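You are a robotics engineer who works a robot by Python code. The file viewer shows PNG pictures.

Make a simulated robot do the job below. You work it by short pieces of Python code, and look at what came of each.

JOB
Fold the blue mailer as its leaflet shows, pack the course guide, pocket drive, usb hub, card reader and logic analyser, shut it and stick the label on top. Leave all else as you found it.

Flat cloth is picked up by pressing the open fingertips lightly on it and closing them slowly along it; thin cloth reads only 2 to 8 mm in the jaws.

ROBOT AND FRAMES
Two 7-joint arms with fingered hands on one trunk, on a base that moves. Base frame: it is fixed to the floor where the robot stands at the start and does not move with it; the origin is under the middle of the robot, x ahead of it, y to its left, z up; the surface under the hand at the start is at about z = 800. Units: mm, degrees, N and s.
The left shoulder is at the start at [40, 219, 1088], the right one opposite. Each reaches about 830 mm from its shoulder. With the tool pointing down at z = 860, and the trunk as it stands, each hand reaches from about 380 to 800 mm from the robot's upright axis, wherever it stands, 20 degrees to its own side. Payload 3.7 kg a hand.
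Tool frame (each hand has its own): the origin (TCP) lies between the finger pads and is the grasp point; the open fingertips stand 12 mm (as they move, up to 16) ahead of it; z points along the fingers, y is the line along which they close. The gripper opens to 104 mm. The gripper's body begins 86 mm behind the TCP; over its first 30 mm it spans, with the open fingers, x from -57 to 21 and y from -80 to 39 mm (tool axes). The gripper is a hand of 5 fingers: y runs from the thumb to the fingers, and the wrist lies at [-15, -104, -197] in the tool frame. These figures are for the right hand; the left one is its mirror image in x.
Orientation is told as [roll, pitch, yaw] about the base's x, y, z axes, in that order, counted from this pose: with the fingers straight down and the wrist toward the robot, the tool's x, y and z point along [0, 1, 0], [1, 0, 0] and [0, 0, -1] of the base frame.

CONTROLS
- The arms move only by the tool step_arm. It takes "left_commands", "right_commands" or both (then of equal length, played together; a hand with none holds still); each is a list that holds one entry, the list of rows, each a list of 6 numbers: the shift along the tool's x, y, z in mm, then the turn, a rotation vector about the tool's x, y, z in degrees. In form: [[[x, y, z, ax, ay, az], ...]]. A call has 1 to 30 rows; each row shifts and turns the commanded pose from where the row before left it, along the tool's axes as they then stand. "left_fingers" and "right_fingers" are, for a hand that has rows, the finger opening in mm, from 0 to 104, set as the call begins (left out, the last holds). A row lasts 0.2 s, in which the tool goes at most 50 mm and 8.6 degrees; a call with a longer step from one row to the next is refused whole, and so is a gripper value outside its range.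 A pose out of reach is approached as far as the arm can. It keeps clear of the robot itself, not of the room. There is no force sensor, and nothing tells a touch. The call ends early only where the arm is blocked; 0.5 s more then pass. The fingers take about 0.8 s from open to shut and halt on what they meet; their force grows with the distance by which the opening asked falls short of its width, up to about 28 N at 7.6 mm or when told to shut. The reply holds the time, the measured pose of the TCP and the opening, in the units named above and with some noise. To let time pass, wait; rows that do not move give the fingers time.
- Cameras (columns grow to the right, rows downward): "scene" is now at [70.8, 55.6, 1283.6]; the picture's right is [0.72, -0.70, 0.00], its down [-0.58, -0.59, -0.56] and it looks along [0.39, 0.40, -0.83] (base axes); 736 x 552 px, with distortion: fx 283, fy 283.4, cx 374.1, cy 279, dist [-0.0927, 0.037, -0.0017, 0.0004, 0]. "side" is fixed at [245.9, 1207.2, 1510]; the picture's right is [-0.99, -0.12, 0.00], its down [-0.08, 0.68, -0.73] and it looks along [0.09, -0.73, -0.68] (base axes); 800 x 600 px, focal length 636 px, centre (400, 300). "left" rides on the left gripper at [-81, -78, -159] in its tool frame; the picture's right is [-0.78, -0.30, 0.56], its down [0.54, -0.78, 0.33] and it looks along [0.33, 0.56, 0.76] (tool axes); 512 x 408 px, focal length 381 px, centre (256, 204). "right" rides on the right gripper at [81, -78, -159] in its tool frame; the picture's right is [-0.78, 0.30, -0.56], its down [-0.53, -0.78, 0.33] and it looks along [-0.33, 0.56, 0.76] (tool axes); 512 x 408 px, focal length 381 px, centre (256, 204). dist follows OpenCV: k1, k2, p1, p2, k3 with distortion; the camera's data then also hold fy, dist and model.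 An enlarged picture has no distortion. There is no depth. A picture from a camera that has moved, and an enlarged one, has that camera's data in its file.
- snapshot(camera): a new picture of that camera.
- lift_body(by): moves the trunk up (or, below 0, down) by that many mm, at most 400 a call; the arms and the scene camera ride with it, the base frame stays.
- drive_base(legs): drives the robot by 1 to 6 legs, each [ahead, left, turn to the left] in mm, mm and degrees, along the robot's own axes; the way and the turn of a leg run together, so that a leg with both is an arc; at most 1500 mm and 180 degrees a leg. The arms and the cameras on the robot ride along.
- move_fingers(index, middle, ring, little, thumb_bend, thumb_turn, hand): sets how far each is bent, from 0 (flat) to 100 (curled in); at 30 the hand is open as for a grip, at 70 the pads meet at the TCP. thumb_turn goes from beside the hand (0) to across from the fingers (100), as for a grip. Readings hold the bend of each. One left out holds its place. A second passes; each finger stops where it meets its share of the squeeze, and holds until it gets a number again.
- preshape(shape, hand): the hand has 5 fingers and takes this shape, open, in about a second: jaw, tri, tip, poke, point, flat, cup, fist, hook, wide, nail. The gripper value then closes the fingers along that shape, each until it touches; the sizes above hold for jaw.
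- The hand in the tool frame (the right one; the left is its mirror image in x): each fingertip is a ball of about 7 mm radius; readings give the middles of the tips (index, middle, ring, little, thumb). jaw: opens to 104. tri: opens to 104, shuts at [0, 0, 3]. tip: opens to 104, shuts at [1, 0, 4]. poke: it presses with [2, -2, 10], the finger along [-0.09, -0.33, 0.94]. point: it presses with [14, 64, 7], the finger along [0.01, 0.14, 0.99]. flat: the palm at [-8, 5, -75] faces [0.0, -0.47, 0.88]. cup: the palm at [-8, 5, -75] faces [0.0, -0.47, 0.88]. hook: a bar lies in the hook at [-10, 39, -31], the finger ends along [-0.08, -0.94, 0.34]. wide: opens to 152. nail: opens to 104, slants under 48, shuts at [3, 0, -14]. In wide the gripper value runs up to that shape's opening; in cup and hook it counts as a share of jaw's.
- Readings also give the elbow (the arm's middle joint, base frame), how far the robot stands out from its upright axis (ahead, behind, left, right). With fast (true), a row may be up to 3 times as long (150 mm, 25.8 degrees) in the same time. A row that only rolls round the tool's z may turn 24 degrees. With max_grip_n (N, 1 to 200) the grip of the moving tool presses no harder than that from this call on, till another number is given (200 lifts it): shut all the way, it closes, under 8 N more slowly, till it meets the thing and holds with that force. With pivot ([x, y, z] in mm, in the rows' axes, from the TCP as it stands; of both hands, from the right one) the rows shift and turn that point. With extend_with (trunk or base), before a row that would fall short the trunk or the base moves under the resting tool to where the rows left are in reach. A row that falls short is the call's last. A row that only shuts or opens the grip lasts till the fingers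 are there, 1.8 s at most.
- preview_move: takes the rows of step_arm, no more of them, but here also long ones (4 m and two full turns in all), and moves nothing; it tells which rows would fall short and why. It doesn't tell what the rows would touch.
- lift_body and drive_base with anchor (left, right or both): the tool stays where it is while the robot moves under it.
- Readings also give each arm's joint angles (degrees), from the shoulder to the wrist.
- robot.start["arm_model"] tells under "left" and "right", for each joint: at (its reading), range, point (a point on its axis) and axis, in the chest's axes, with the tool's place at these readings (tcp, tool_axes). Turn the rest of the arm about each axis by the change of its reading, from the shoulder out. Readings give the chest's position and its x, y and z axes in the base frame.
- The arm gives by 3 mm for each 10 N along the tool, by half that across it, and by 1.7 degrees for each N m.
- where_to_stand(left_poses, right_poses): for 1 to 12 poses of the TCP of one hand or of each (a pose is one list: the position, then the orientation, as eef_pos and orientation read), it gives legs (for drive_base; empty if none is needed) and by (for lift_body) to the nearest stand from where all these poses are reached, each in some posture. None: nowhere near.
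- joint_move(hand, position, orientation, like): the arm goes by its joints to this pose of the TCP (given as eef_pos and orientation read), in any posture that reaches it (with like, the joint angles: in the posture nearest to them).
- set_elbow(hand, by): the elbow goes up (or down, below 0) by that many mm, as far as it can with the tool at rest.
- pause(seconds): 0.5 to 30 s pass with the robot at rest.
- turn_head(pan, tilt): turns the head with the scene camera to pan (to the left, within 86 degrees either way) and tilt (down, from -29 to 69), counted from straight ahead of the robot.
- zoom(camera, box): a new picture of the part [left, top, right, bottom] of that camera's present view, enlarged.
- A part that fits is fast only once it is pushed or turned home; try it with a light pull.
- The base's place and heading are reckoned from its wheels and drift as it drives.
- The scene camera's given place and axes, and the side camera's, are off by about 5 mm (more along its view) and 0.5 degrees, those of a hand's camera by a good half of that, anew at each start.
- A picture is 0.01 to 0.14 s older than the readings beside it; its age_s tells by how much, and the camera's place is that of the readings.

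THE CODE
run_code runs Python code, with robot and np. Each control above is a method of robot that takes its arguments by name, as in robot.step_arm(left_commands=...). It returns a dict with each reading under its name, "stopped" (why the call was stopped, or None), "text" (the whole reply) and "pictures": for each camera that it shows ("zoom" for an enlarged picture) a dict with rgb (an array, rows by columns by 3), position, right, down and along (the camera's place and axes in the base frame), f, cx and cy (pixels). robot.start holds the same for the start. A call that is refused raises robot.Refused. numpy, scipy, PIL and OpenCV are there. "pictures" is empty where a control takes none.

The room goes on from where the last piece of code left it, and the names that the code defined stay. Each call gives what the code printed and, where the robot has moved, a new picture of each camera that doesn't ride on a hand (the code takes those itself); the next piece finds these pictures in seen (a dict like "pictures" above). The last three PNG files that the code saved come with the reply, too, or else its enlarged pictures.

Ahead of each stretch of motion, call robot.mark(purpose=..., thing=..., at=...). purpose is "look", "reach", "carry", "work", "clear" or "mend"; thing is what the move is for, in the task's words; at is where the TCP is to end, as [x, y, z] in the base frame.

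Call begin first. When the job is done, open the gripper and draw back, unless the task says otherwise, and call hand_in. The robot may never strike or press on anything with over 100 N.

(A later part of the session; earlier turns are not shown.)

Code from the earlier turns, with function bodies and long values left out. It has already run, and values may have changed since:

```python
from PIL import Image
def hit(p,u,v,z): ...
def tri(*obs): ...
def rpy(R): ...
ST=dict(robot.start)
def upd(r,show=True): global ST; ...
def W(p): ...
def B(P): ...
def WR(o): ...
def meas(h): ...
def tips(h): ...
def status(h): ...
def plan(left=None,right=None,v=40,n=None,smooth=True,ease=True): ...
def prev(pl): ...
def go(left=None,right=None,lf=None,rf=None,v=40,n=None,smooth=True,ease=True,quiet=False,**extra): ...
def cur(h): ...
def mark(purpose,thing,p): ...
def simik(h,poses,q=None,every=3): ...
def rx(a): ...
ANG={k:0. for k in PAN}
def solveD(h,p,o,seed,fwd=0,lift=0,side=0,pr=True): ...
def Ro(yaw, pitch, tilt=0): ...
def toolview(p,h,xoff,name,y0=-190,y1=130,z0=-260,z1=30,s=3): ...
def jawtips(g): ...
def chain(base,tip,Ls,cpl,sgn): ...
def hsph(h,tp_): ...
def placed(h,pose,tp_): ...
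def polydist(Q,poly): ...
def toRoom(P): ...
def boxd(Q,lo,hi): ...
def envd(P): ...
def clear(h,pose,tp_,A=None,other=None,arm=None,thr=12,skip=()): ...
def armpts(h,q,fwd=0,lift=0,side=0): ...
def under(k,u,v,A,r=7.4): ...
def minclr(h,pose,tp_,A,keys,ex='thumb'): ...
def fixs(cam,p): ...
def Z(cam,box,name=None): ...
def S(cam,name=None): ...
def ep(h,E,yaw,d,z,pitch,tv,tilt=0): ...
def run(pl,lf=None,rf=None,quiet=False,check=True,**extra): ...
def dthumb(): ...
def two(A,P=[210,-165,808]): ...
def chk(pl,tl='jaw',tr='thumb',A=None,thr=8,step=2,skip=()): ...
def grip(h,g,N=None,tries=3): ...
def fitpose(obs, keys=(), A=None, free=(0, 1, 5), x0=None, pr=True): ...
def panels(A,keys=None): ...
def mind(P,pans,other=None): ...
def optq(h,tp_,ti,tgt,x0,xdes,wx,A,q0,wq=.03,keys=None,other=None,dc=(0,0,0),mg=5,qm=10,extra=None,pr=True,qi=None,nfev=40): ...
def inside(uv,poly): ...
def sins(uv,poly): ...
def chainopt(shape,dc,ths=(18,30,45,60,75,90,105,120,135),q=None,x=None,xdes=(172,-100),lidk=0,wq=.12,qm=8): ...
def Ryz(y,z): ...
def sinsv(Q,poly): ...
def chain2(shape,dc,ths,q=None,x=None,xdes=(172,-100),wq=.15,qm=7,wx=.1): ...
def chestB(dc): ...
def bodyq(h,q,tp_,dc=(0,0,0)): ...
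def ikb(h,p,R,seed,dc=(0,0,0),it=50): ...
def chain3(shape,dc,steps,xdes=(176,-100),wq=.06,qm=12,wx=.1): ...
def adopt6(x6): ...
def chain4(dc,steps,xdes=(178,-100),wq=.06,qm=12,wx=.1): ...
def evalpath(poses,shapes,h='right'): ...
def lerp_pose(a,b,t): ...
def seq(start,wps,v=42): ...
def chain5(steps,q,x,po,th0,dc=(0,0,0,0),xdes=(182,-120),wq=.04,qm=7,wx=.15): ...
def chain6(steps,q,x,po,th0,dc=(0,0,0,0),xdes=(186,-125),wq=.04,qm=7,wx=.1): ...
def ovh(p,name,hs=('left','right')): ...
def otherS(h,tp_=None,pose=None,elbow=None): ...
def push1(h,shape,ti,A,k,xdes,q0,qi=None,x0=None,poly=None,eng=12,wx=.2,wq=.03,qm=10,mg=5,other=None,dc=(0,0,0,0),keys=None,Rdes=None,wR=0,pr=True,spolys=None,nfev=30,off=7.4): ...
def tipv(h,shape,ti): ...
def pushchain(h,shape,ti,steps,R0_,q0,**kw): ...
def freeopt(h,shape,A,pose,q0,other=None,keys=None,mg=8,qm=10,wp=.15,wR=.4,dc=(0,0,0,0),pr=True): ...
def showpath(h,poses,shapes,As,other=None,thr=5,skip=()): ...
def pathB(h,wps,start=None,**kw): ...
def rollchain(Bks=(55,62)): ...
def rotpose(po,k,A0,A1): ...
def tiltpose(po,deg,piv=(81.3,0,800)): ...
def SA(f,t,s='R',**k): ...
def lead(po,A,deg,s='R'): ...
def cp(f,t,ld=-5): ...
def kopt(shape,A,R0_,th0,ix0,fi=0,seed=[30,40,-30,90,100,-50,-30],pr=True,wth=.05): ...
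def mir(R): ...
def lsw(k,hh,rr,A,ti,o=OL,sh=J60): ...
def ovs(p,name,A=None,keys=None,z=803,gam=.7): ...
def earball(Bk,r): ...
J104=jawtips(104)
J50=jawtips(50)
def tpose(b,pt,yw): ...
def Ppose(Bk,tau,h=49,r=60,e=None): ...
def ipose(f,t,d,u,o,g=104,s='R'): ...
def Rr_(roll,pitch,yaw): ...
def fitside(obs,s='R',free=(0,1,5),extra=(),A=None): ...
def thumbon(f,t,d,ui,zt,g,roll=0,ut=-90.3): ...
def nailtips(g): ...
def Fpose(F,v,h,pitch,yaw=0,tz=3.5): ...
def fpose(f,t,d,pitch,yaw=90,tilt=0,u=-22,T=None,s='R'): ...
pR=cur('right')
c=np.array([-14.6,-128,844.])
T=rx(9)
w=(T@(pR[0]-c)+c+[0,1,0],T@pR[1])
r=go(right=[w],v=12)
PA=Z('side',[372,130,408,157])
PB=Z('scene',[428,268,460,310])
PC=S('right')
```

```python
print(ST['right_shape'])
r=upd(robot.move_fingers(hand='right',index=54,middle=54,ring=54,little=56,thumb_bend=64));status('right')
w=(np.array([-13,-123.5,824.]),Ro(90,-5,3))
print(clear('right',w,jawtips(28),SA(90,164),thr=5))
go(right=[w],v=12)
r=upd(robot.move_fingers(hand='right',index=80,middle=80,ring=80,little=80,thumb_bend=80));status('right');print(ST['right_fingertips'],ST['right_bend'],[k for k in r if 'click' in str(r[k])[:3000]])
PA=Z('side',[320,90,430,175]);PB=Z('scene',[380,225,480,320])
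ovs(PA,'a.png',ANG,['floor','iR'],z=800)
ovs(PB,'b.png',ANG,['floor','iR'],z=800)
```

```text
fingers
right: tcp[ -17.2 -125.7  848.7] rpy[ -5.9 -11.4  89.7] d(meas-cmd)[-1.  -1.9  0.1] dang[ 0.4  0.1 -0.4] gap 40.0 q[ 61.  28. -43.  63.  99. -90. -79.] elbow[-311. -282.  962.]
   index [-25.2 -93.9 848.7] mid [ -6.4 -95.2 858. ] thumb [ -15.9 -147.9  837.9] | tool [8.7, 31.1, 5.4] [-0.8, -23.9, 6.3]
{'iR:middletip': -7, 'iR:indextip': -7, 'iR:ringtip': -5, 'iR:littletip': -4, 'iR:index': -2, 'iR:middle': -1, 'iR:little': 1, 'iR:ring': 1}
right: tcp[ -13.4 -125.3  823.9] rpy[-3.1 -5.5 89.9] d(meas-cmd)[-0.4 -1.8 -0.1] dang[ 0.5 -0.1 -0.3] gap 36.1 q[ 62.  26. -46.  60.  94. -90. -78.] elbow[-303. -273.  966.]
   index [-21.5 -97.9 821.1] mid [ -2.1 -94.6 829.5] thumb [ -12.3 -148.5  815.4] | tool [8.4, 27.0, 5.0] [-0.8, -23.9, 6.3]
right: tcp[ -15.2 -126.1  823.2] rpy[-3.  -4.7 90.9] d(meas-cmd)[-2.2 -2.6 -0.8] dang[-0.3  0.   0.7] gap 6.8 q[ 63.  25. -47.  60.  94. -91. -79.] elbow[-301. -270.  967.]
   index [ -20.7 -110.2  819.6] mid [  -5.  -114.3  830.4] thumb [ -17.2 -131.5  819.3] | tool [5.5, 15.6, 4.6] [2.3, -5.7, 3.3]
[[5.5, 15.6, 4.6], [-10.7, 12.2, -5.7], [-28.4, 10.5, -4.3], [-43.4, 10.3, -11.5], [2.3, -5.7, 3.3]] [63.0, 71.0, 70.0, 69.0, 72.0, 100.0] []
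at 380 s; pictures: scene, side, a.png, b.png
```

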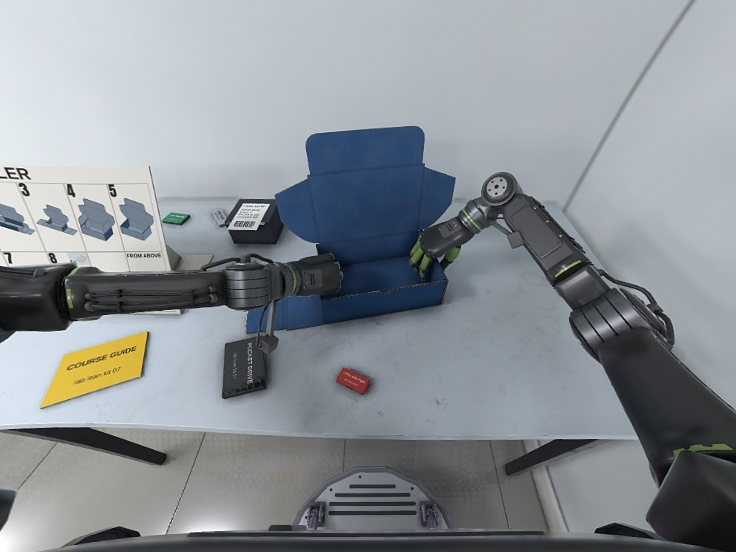

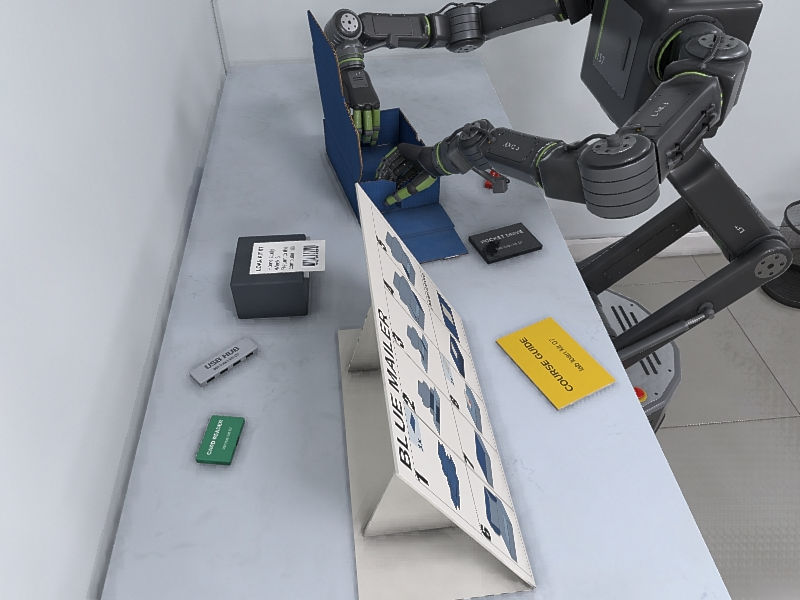

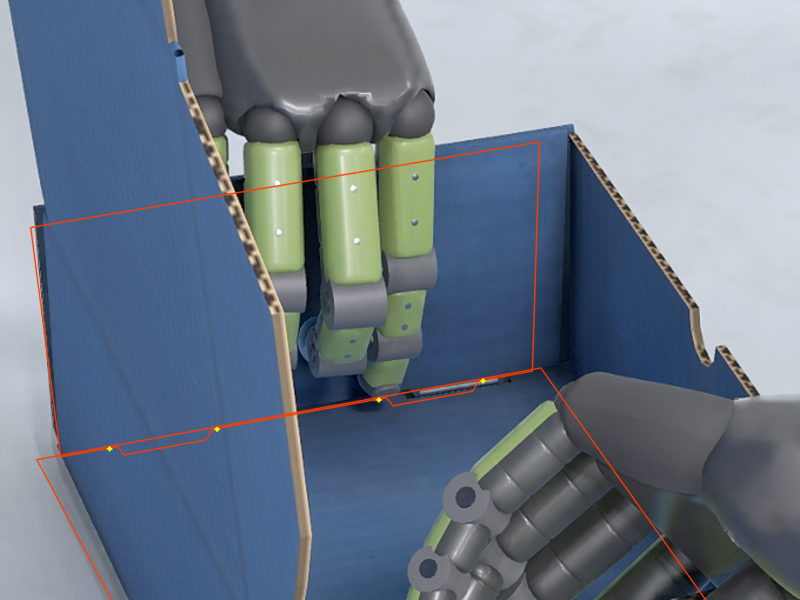

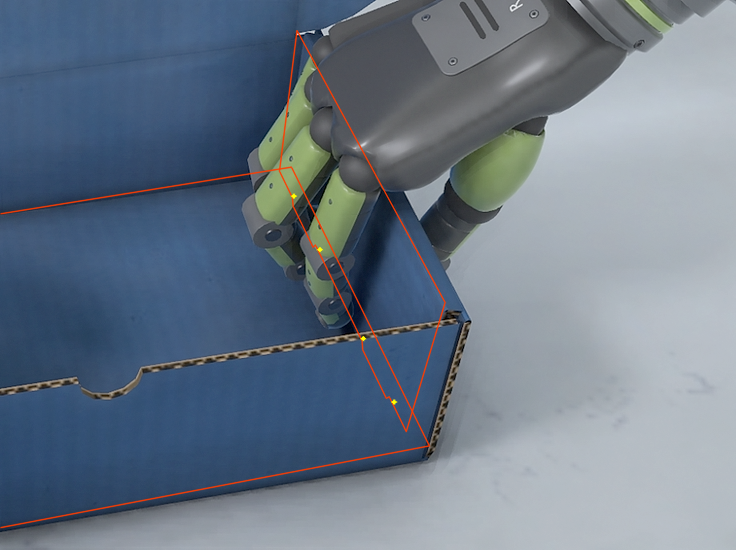

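```python
print(r['text'])
PA=Z('side',[372,130,408,157]);Image.fromarray((255*(np.asarray(PA['rgb'])/255.)**.6).astype(np.uint8)).save('a.png')
PB=Z('scene',[428,268,460,310]);Image.fromarray((255*(np.asarray(PB['rgb'])/255.)**.6).astype(np.uint8)).save('b.png')
PC=Z('scene',[405,250,435,280]);Image.fromarray((255*(np.asarray(PC['rgb'])/255.)**.5).astype(np.uint8)).save('c.png')
```

```text
time_s: 380.3
left_eef_pos: [388.2, 213.0, 829.0]
left_orientation: [48.5, 2.9, -69.6]
left_finger_gap: 0.0
left_shape: jaw
left_bend: [70.0, 71.0, 71.0, 72.0, 72.0, 100.0]
left_fingertips: [[-5.2, 6.2, 2.4], [11.1, 4.9, 3.3], [27.9, 2.5, -0.6], [41.6, 3.5, -13.0], [0.1, -5.5, 3.5]]
left_joint angles: [85.3, 48.1, -107.0, 115.6, 24.5, -33.5, 3.3]
left_elbow: [49.3, 476.9, 1067.5]
right_eef_pos: [468.1, -19.4, 823.2]
right_orientation: [-3.0, -4.7, 117.9]
right_finger_gap: 6.8
right_shape: fingers
right_bend: [63.0, 71.0, 70.0, 69.0, 72.0, 100.0]
right_fingertips: [[5.5, 15.6, 4.6], [-10.7, 12.2, -5.7], [-28.4, 10.5, -4.3], [-43.4, 10.3, -11.5], [2.3, -5.7, 3.3]]
right_joint angles: [62.7, 25.4, -47.0, 59.7, 94.0, -91.2, -79.3]
right_elbow: [278.6, -276.7, 967.5]
trunk travel left (down, up): [-327.0, 144.0]
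robot x, y, heading: [-97.5, -15.9, 14.0]
stands out: [636.0, 385.0, 512.0, 419.0]
chest position: [-98.9, -17.1, 1090.4]
chest axes: [[0.9704, 0.2414, -0.0014], [-0.2414, 0.9704, 0.0], [0.0013, 0.0003, 1.0]]
head pan, tilt: [0.0, 47.9]
at 380 s; pictures: a.png, b.png, c.png
```

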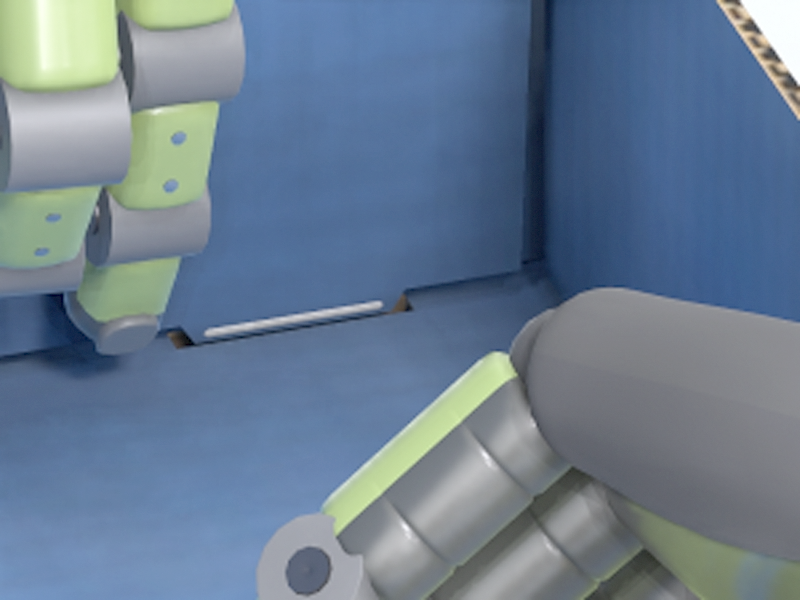

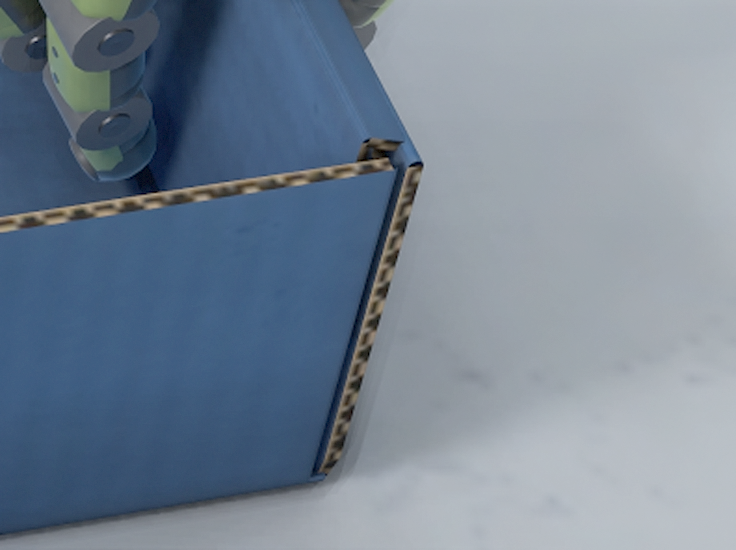

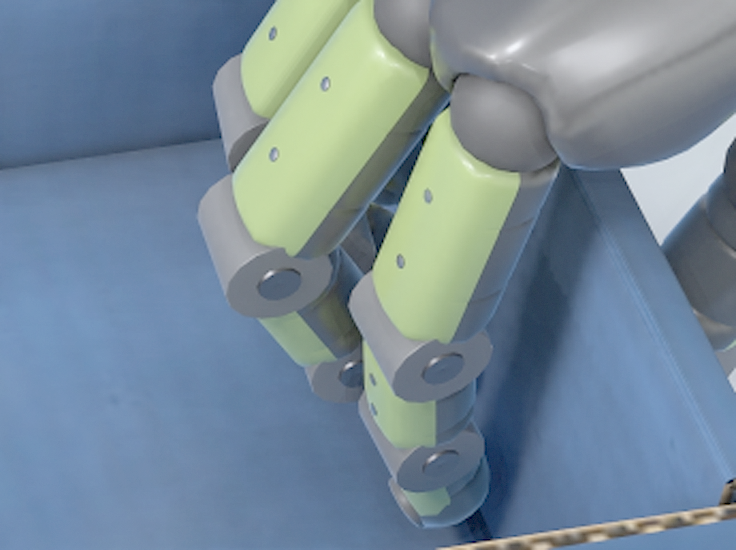

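```python
pR=cur('right');c=np.array([-15,-124,819.]);T=rx(-7)
w=(T@(pR[0]-c)+c+[-1,-1,-6],T@pR[1])
r=go(right=[w],v=12);print(ST['right_fingertips'],ST['right_bend'],[k for k in r if 'click' in str(r[k])[:3000]],[k for k in r if k.startswith(('hear','sound','note'))])
PA=Z('side',[372,130,408,157]);Image.fromarray((255*(np.asarray(PA['rgb'])/255.)**.6).astype(np.uint8)).save('a.png')
PB=Z('scene',[428,268,460,310]);Image.fromarray((255*(np.asarray(PB['rgb'])/255.)**.6).astype(np.uint8)).save('b.png')
```

```text
right: tcp[ -14.2 -123.7  822.5] rpy[-2.9  2.1 91.2] d(meas-cmd)[-0.2  0.2  4.6] dang[-0.1  0.1  1. ] gap 6.3 q[ 64.  25. -50.  62.  89. -91. -76.] elbow[-295. -268.  975.]
   index [ -19.2 -107.9  818.3] mid [  -3.5 -112.1  830.1] thumb [ -16.2 -129.5  819.3] | tool [4.9, 16.0, 3.4] [2.3, -5.7, 3.3]
[[4.9, 16.0, 3.4], [-11.3, 11.1, -7.4], [-29.3, 10.8, -5.4], [-42.8, 9.1, -12.6], [2.3, -5.7, 3.3]] [64.0, 72.0, 70.0, 70.0, 71.0, 100.0] [] []
at 382 s; pictures: scene, side, a.png, b.png
```

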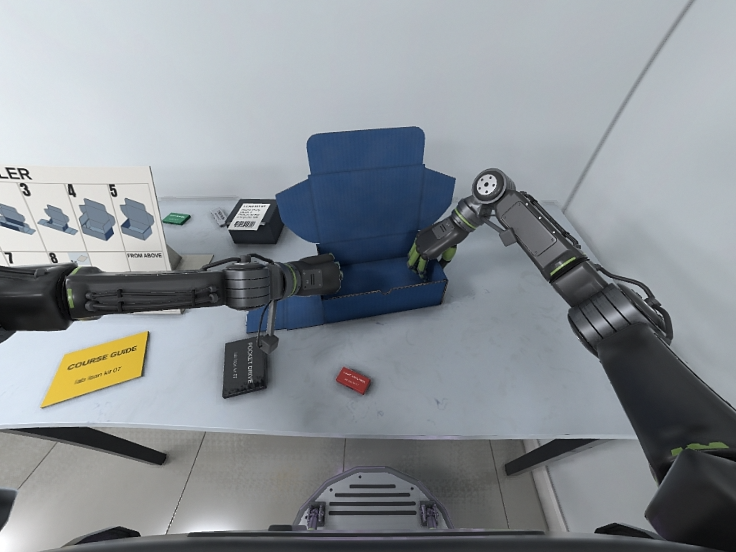

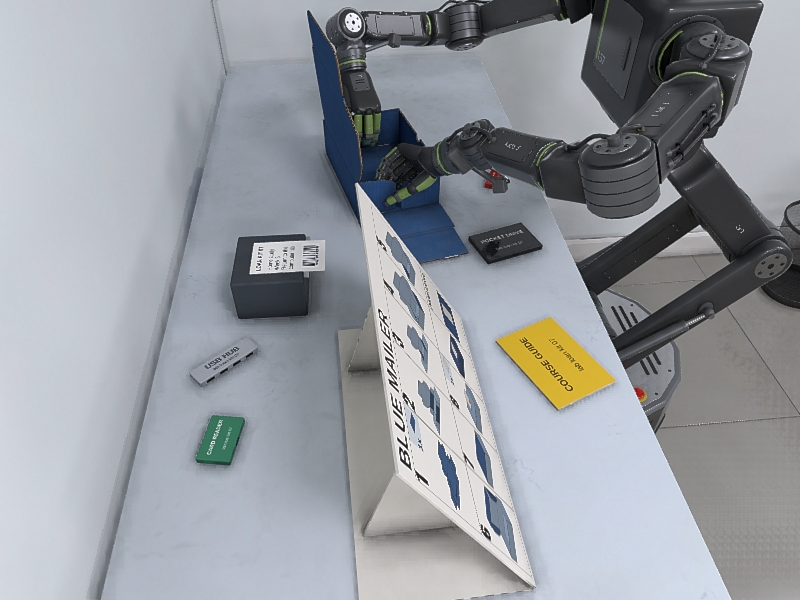

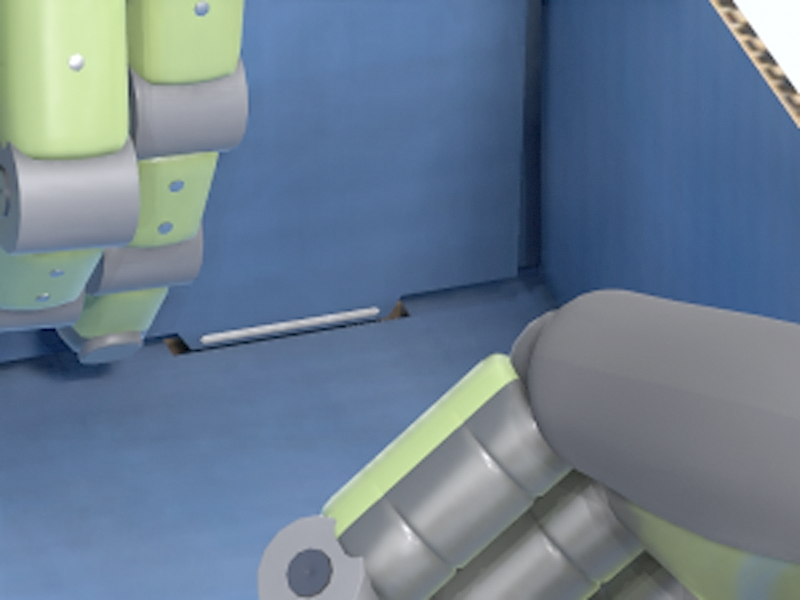

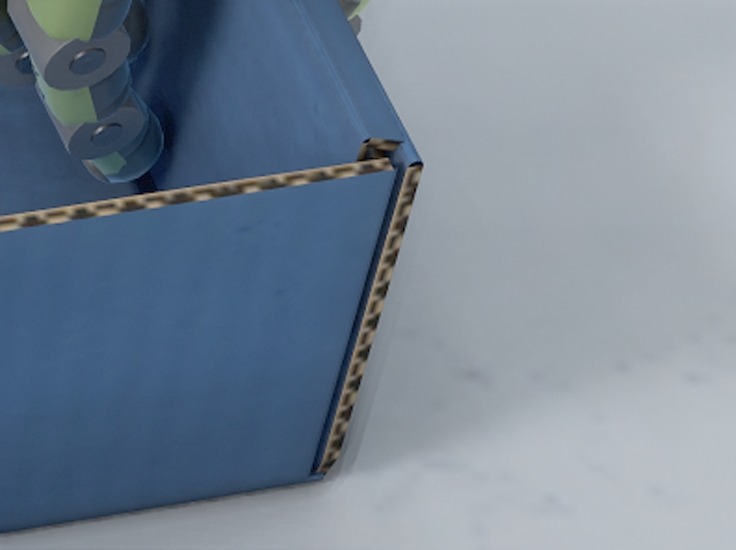

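```python
m=meas('right');pR=cur('right')
r=upd(robot.move_fingers(hand='right',index=57,middle=57,ring=57,little=57,thumb_bend=62));status('right');print([k for k in r if 'click' in str(r[k])[:3000]])
PA=Z('side',[372,130,408,157]);Image.fromarray((255*(np.asarray(PA['rgb'])/255.)**.6).astype(np.uint8)).save('a.png')
PB=Z('scene',[428,268,460,310]);Image.fromarray((255*(np.asarray(PB['rgb'])/255.)**.6).astype(np.uint8)).save('b.png')
```

```text
right: tcp[ -14.1 -125.1  818.8] rpy[-2.9  1.7 89.7] d(meas-cmd)[-0.1 -1.2  0.9] dang[ 0.3  0.1 -0.5] gap 29.5 q[ 64.  25. -50.  63.  89. -90. -75.] elbow[-292. -269.  975.]
   index [ -19.2 -100.3  814.6] mid [  -2.4 -100.7  816. ] thumb [ -14.9 -144.2  816.1] | tool [5.4, 24.8, 3.2] [0.9, -19.1, 3.2]
[]
at 383 s; pictures: scene, side, a.png, b.png
```

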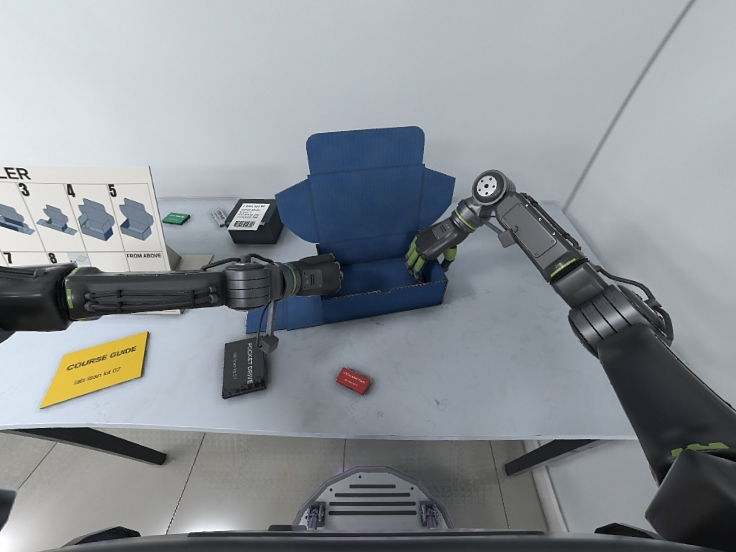

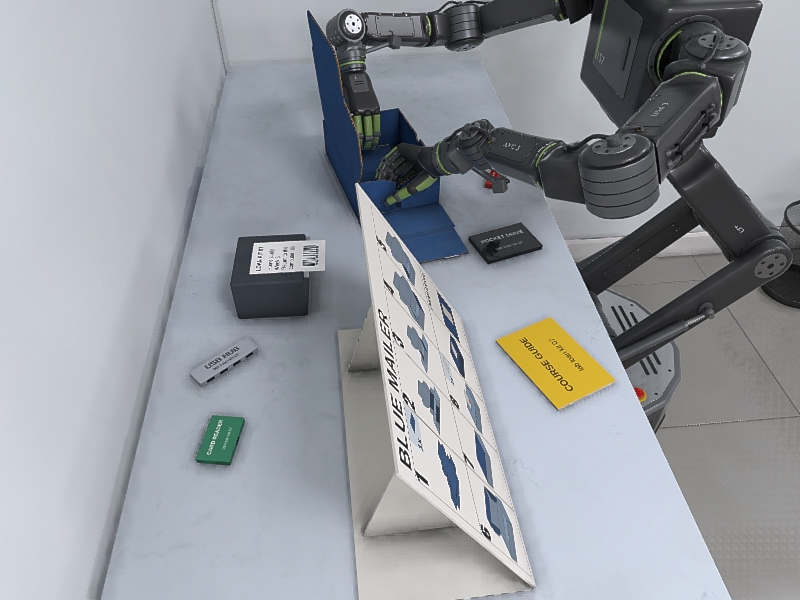

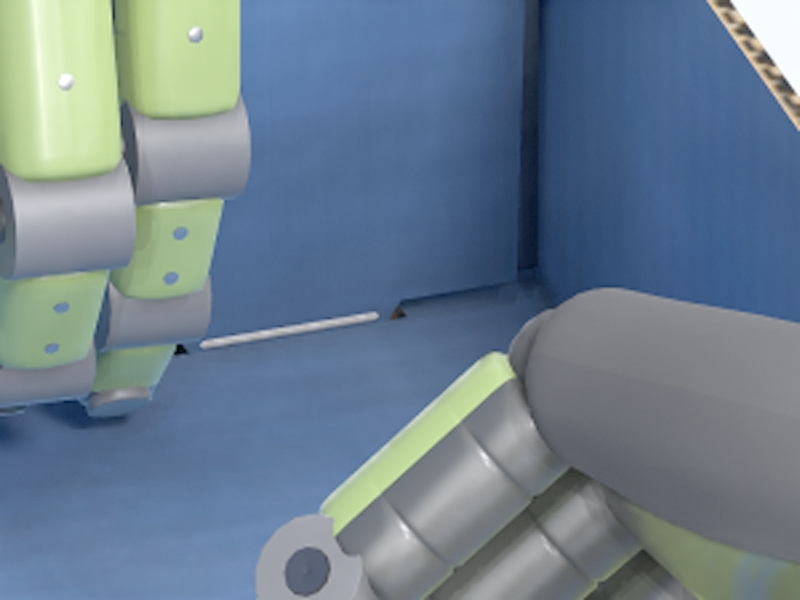

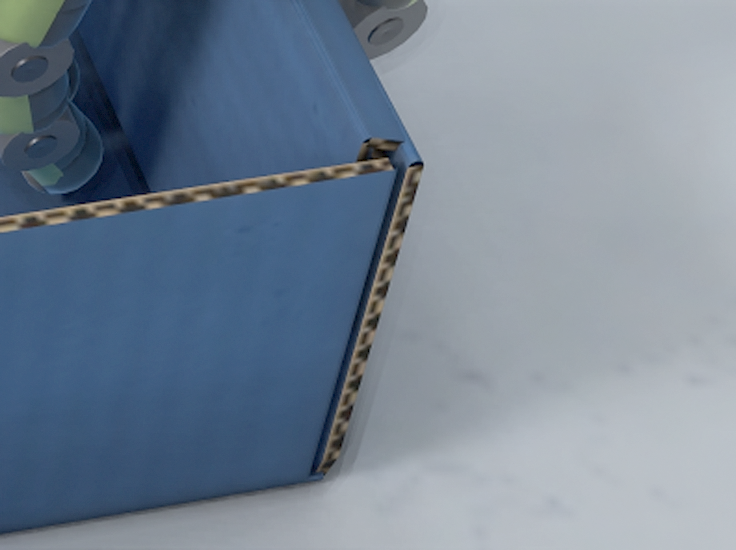

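```python
r=upd(robot.move_fingers(hand='right',index=38,middle=38,ring=38,little=38));print(ST['right_fingertips'])
TF=(np.array(ST['right_fingertips'])).tolist()
R=Ro(90,-6,0);tm=R@tipv('right',TF,1)
def topress(z,v=-120.5,u=-8): return (np.array([u,v,z])-tm,R)
mark('work','right inner wall of the mailer (press its top down)',topress(880)[0])
go(right=[([-15,-126,868],Ro(90,-2,2)),topress(903,-100),topress(898,-119),topress(893)],v=28)
PB=Z('scene',[410,240,470,300]);Image.fromarray((255*(np.asarray(PB['rgb'])/255.)**.6).astype(np.uint8)).save('a.png')
PC=S('right');Image.fromarray((255*(np.asarray(PC['rgb'])/255.)**.7).astype(np.uint8)).resize((1024,816)).save('b.png')
PA=Z('side',[340,90,420,150]);Image.fromarray((255*(np.asarray(PA['rgb'])/255.)**.6).astype(np.uint8)).save('c.png')
print(tips('right'))
```

```text
[[6.0, 48.0, 3.7], [-10.3, 47.6, 4.6], [-28.1, 49.5, -0.5], [-42.4, 45.1, -14.3], [0.4, -17.9, 2.5]]
right: tcp[ -16.9 -168.1  893.2] rpy[ 0.  -6.2 89.7] d(meas-cmd)[1.4 0.3 0.6] dang[ 0.2 -0.  -0.3] gap 52.0 q[  71.   27.  -46.   53.   98. -101.  -78.] elbow[-290. -281. 1011.]
   index [ -22.7 -119.9  894.7] mid [  -6.4 -120.3  893.8] thumb [ -17.4 -185.6  888.8] | tool [6.0, 48.0, 3.7] [0.4, -17.9, 2.5]
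[[ -22.7 -119.9  894.7]
 [  -6.4 -120.3  893.8]
 [  11.4 -119.   899. ]
 [  26.9 -121.3  913.7]
 [ -17.4 -185.6  888.8]]
at 386 s; pictures: scene, side, a.png, b.png, c.png
```

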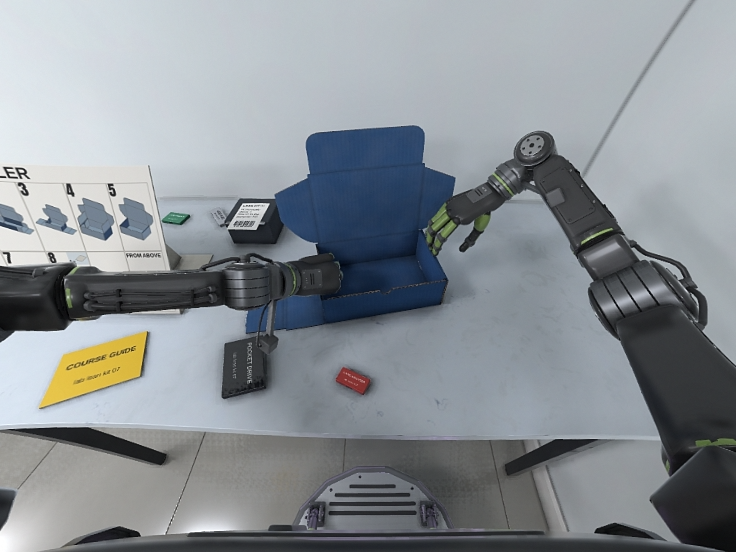

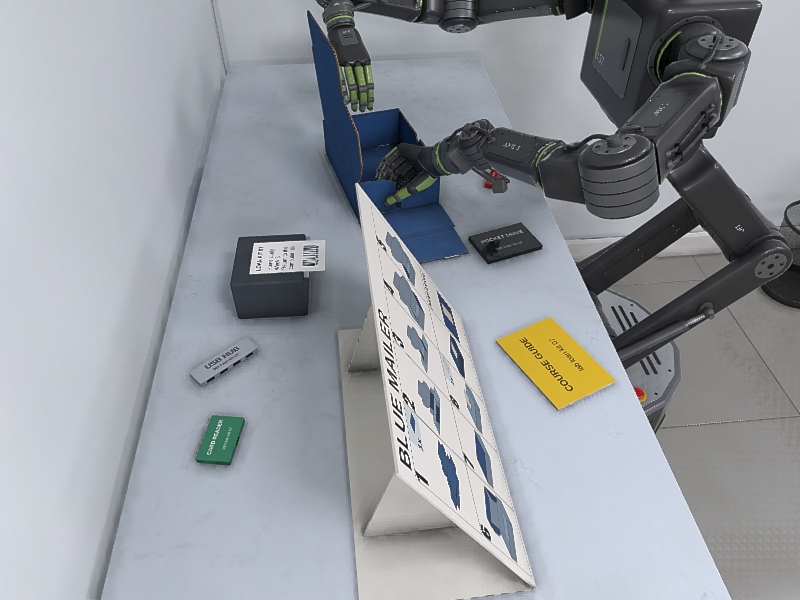

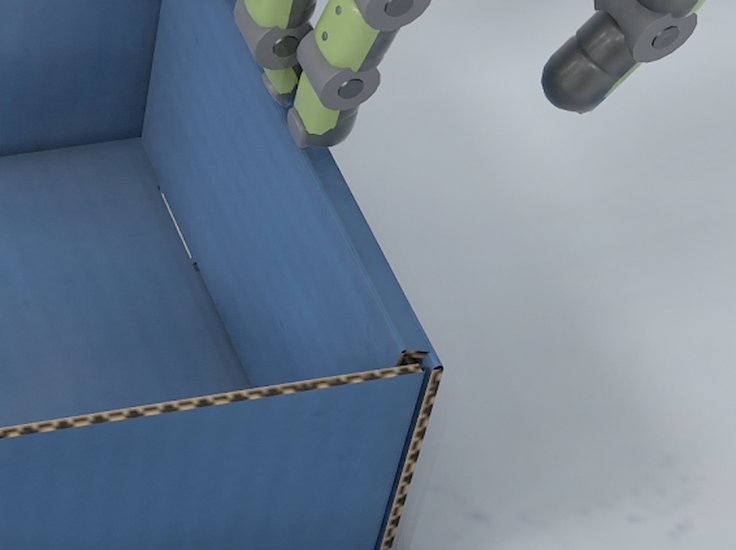

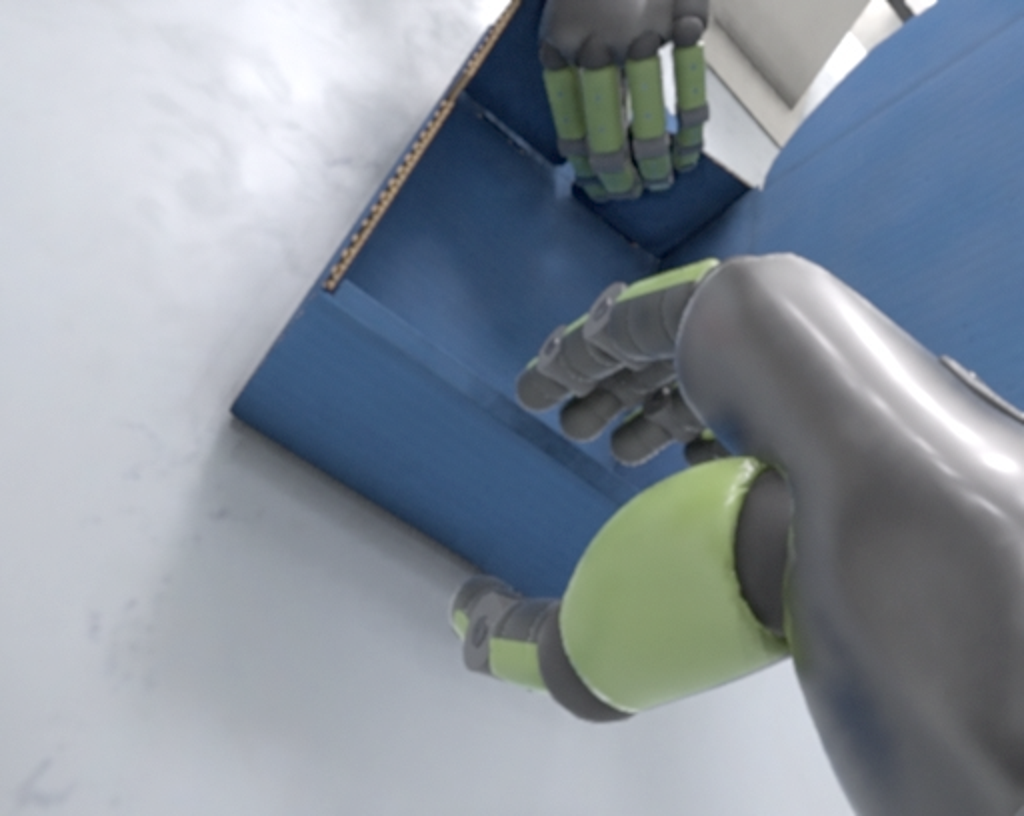

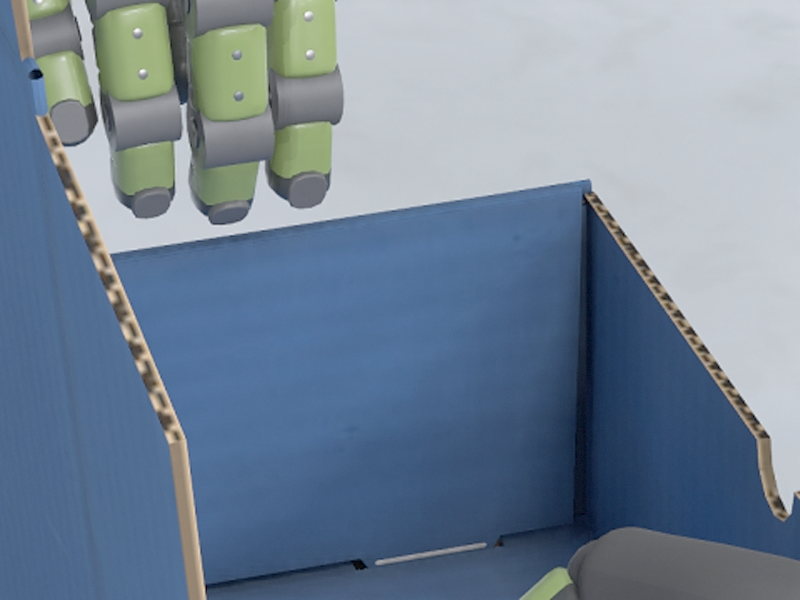

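```python
X,res=tri((PB,404,352),(PC,172.5,140),(PA,583,187));print(B(X),res)
X,res=tri((PB,440,367),(PC,162,146));print(B(X),res)
print(B(hit(PB,305,150,882.5)),B(hit(PC,300,228,882.5)),B(hit(PB,330,150,881)),B(hit(PC,295,240,881)))
```

```text
[ -84.8 -116.7  882.2] [0.8, 1.2, 1.4]
[ -87.3 -123.6  879.1] [0.3, 0.3]
[ -19.3 -118.4  882.5] [  11.9 -118.6  882.5] [ -19.2 -124.9  881. ] [  11.1 -128.1  881. ]
at 386 s; pictures: none, as the robot has not moved
```

```python
r=go(right=[topress(878,-120)],v=8);print(ST['right_fingertips'],[ (k,r[k]) for k in r if k not in('text','pictures') and 'click' in str(r[k])], set(r)-set(ST)-{'pictures'},len(r))
PA=Z('side',[372,130,408,157]);Image.fromarray((255*(np.asarray(PA['rgb'])/255.)**.6).astype(np.uint8)).save('a.png')
PB=Z('scene',[410,245,470,295]);Image.fromarray((255*(np.asarray(PB['rgb'])/255.)**.6).astype(np.uint8)).save('b.png')
```

```text
right: tcp[ -18.2 -167.6  886.7] rpy[-0.7 -7.2 89.7] d(meas-cmd)[0.1 0.2 9.1] dang[ 1.2 -0.7 -0.3] gap 52.4 q[  70.   27.  -45.   53.   98. -100.  -79.] elbow[-291. -281. 1006.]
   index [ -24.3 -118.6  889. ] mid [  -6.9 -118.5  889.7] thumb [ -18.7 -185.   882. ] | tool [6.4, 48.9, 3.8] [0.4, -17.9, 2.5]
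[[6.4, 48.9, 3.8], [-11.1, 49.1, 3.3], [-28.1, 49.5, -0.5], [-43.6, 48.9, -15.3], [0.4, -17.9, 2.5]] [] set() 27
at 386 s; pictures: scene, side, a.png, b.png
```

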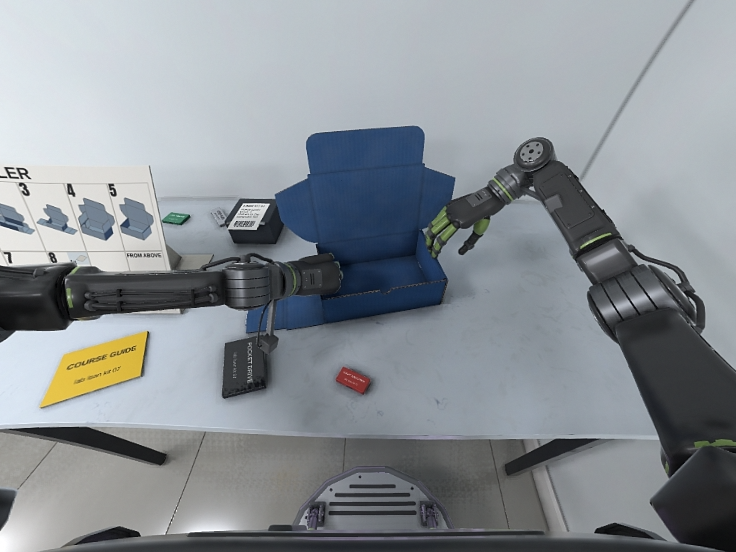

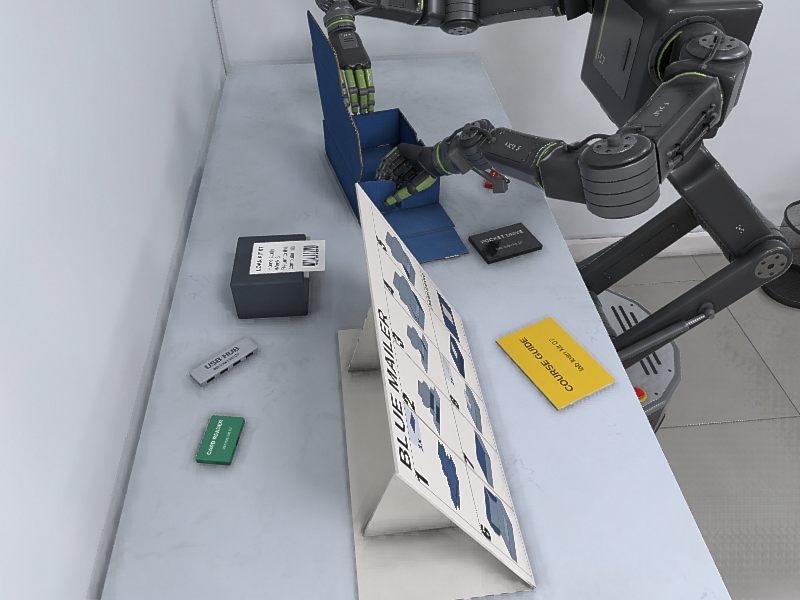

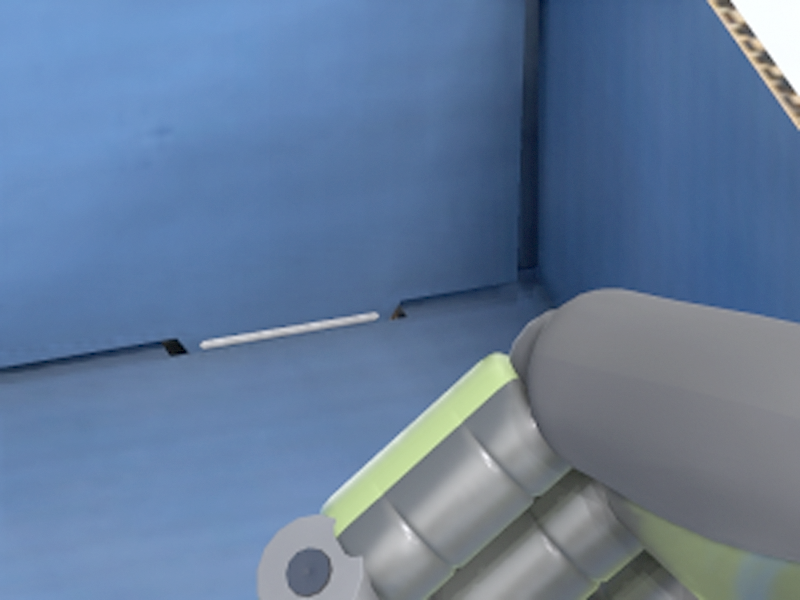

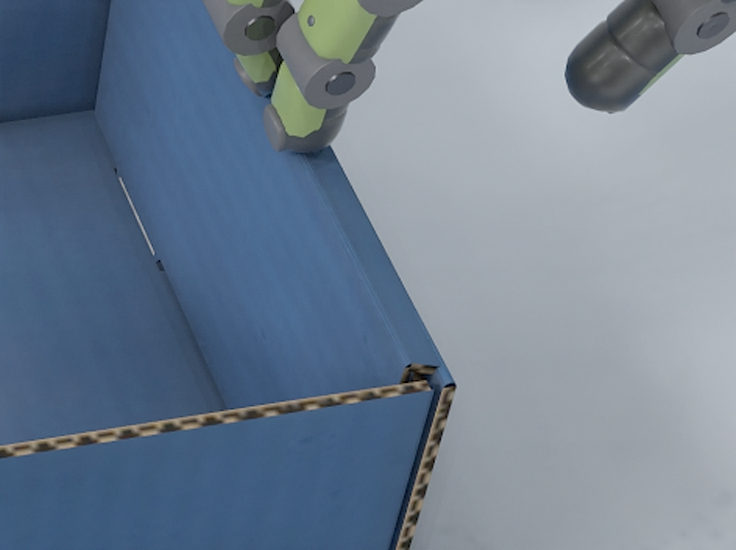

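```python
PD=Z('scene',[240,260,350,345]);ovs(PD,'a.png',ANG,['floor','oL','sL','iL','F'])
PE=Z('side',[345,150,485,270]);ovs(PE,'b.png',ANG,['floor','oL','sL','iL','F'])
PA=Z('side',[372,130,408,157]);PB=Z('scene',[410,245,470,295])
X1=B(hit(PA,400,318,803));X2=B(hit(PA,175,355,803));X3=B(hit(PB,162,270,803));X4=B(hit(PB,113,172,803));print('slot near edge',X1,X2,X3,X4)
Ol=Ro(-88,-8,8);tl=Ol@tipv('left',J104,1)
def lpush(v,z=829,u=20): return (np.array([u,v,z])-tl,Ol)
pL=cur('left')
wa=[(pL[0]+[-22,3,32],Ro(-95,0,42)),([-12,112,912],Ro(-92,-2,28)),([0,20,908],Ro(-89,-6,14)),lpush(-85,862),lpush(-101,831),lpush(-108)]
A2=dict(ANG,F=86,Bk=86)
pb=pathB('left',wa,v=12);showpath('left',pb[:12],J50,A2,other=otherS('right'),thr=5);print('--');showpath('left',pb[12:],J104,A2,other=otherS('right'),thr=5)
simik('left',[(W(p),WR(R)) for p,R in pb],every=8);r=prev(plan(left=wa,v=40))
```

```text
slot near edge [ -65.9 -114.7  803. ] [ -33.9 -115.8  803. ] [  20.5 -116.5  803. ] [  52.8 -116.2  803. ]
0 [ 16. 117. 828.] {'eFL:palm': -8, 'eFL:thumb': -3}
1 [ 10. 119. 835.] {'eFL:palm': 0, 'eFL:thumb': 1}
--
16 [  8. -46. 824.] {'floor:thumbtip': 2}
17 [  8. -49. 823.] {'floor:thumbtip': 1, 'iR:middle': 3, 'iR:indextip': 3, 'table:thumbtip': 4, 'iR:middletip': 4, 'iR:ringtip': 4, 'iR:ring': 4, 'OTHER:middle': 13}
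0 tcp [ 16. 117. 828.] err 0 m 28 [ 78.  49. -98. 116.  29. -36.  -5.] elb [-170.  507. 1043.] wr [-109.  227.  977.]
8 tcp [-10. 116. 904.] err 0 m 27 [ 72.  48. -70. 117.  64. -57. -21.] elb [-171.  503. 1028.] wr [ -96.  224. 1080.]
16 tcp [ -5.  48. 910.] err 0 m 42 [ 73.  35. -67. 102.  75. -60. -21.] elb [-140.  438. 1021.] wr [ -49.  168. 1093.]
24 tcp [  7. -23. 860.] err 0 m 45 [ 68.  22. -66.  83.  78. -57. -25.] elb [-134.  367.  987.] wr [  -9.  107. 1041.]
29 tcp [  8. -49. 823.] err 0 m 40 [ 65.  17. -66.  77.  75. -55. -28.] elb [-140.  341.  966.] wr [  -7.   82. 1004.]
every row is in reach
left fingertips at the last pose, as now bent (base frame): [[451.0, 52.0, 821.0], [465.0, 61.0, 823.0], [478.0, 71.0, 828.0], [487.0, 78.0, 843.0], [450.0, 65.0, 820.0]]
at 386 s; pictures: scene, side, a.png, b.png
```

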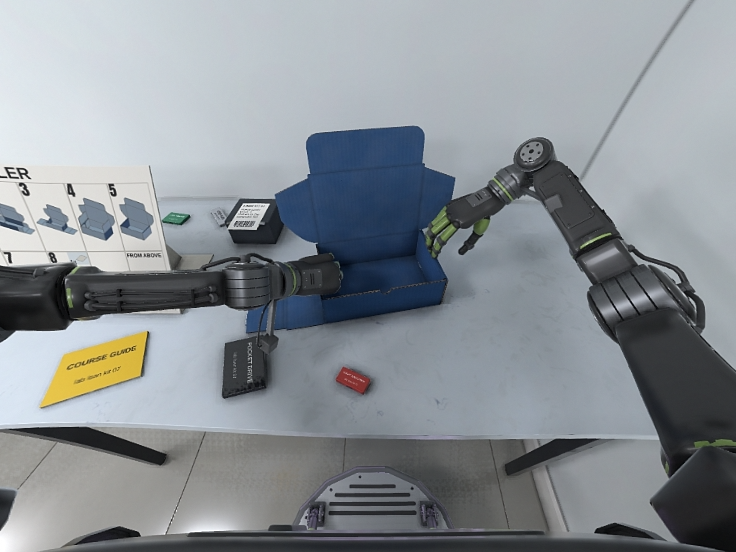

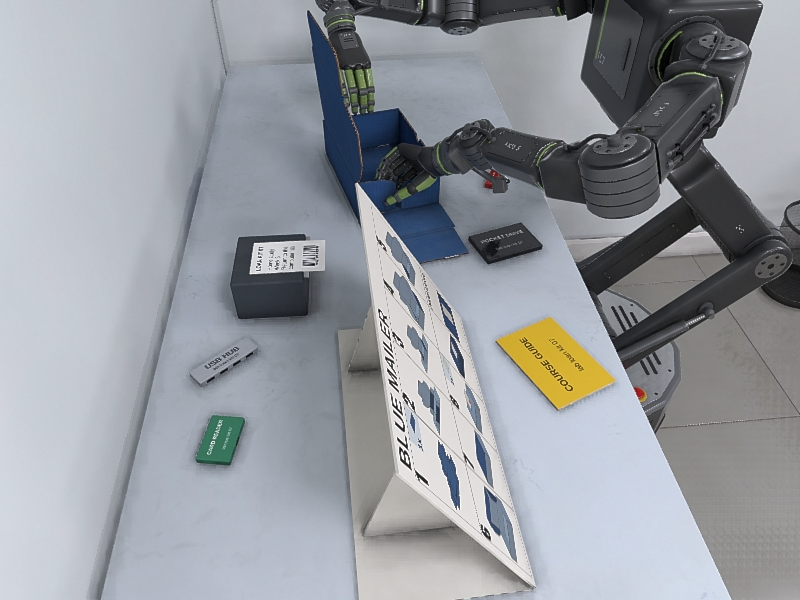

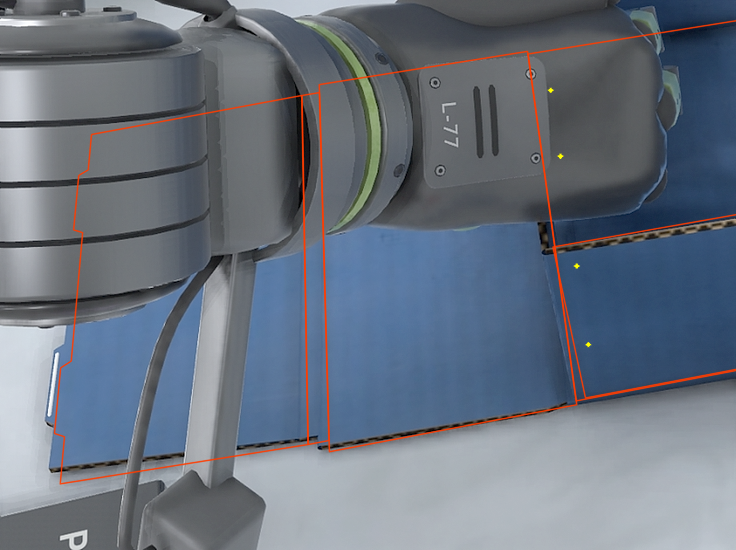

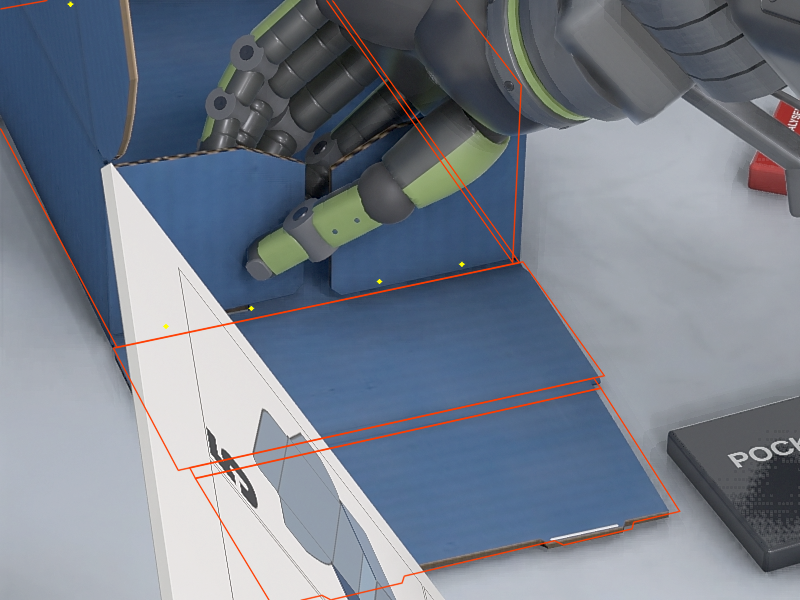

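```python
wa=[(pL[0]+[-22,3,32],Ro(-95,0,42)),([-12,112,912],Ro(-92,-2,28)),([0,20,908],Ro(-89,-6,14)),lpush(-85,864),lpush(-100,835),lpush(-113,833)]
mark('work','right inner wall of the mailer (press it out against the ears)',wa[-1][0])
grip('left',46)
pl=plan(left=wa,v=36);n=len(pl['left']);k=5
run({'left':pl['left'][:k]},quiet=True)
r=run({'left':pl['left'][k:]},lf=104);status('right');print(ST['left_fingertips'],len(r))
PA=Z('side',[372,130,408,157]);Image.fromarray((255*(np.asarray(PA['rgb'])/255.)**.6).astype(np.uint8)).save('a.png')
PB=Z('scene',[410,245,470,295]);Image.fromarray((255*(np.asarray(PB['rgb'])/255.)**.6).astype(np.uint8)).save('b.png')
PC=S('left');Image.fromarray((255*(np.asarray(PC['rgb'])/255.)**.7).astype(np.uint8)).resize((1024,816)).save('c.png')
```

```text
left gap 44.0 t 388.2 [[-5.9, 29.3, 4.3], [10.9, 30.9, 3.8], [28.7, 29.5, 1.5], [43.0, 31.2, -11.4], [0.2, -30.9, 3.0]]
left: tcp[  8.  -50.6 829.7] rpy[  8.1  -8.5 -89. ] d(meas-cmd)[0.4 3.5 2.5] dang[-0.3 -0.   0.2] gap 102.2 q[  89.   18. -104.   78.  103.  -31.  -26.] elbow[-115.  348. 1079.]
   index [   3.7 -105.8  833. ] mid [  20.  -106.   834.5] thumb [  7.    8.5 819.1] | tool [-5.9, 55.0, 4.1] [-0.2, -60.0, 1.7]
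right: tcp[ -16.8 -166.9  889.2] rpy[-0.9 -7.5 89.8] d(meas-cmd)[ 1.5  1.  11.6] dang[ 1.5 -0.9 -0.3] gap 48.7 q[  70.   27.  -44.   53.   99. -100.  -79.] elbow[-295. -280. 1006.]
   index [ -23.9 -121.6  890.2] mid [  -5.9 -121.5  890.2] thumb [ -17.2 -184.3  884.4] | tool [7.3, 45.0, 4.8] [0.4, -17.9, 2.5]
[[-5.9, 55.0, 4.1], [10.4, 55.7, 5.0], [27.6, 59.1, 0.5], [43.4, 57.0, -19.5], [-0.2, -60.0, 1.7]] 27
at 392 s; pictures: scene, side, a.png, b.png, c.png
```

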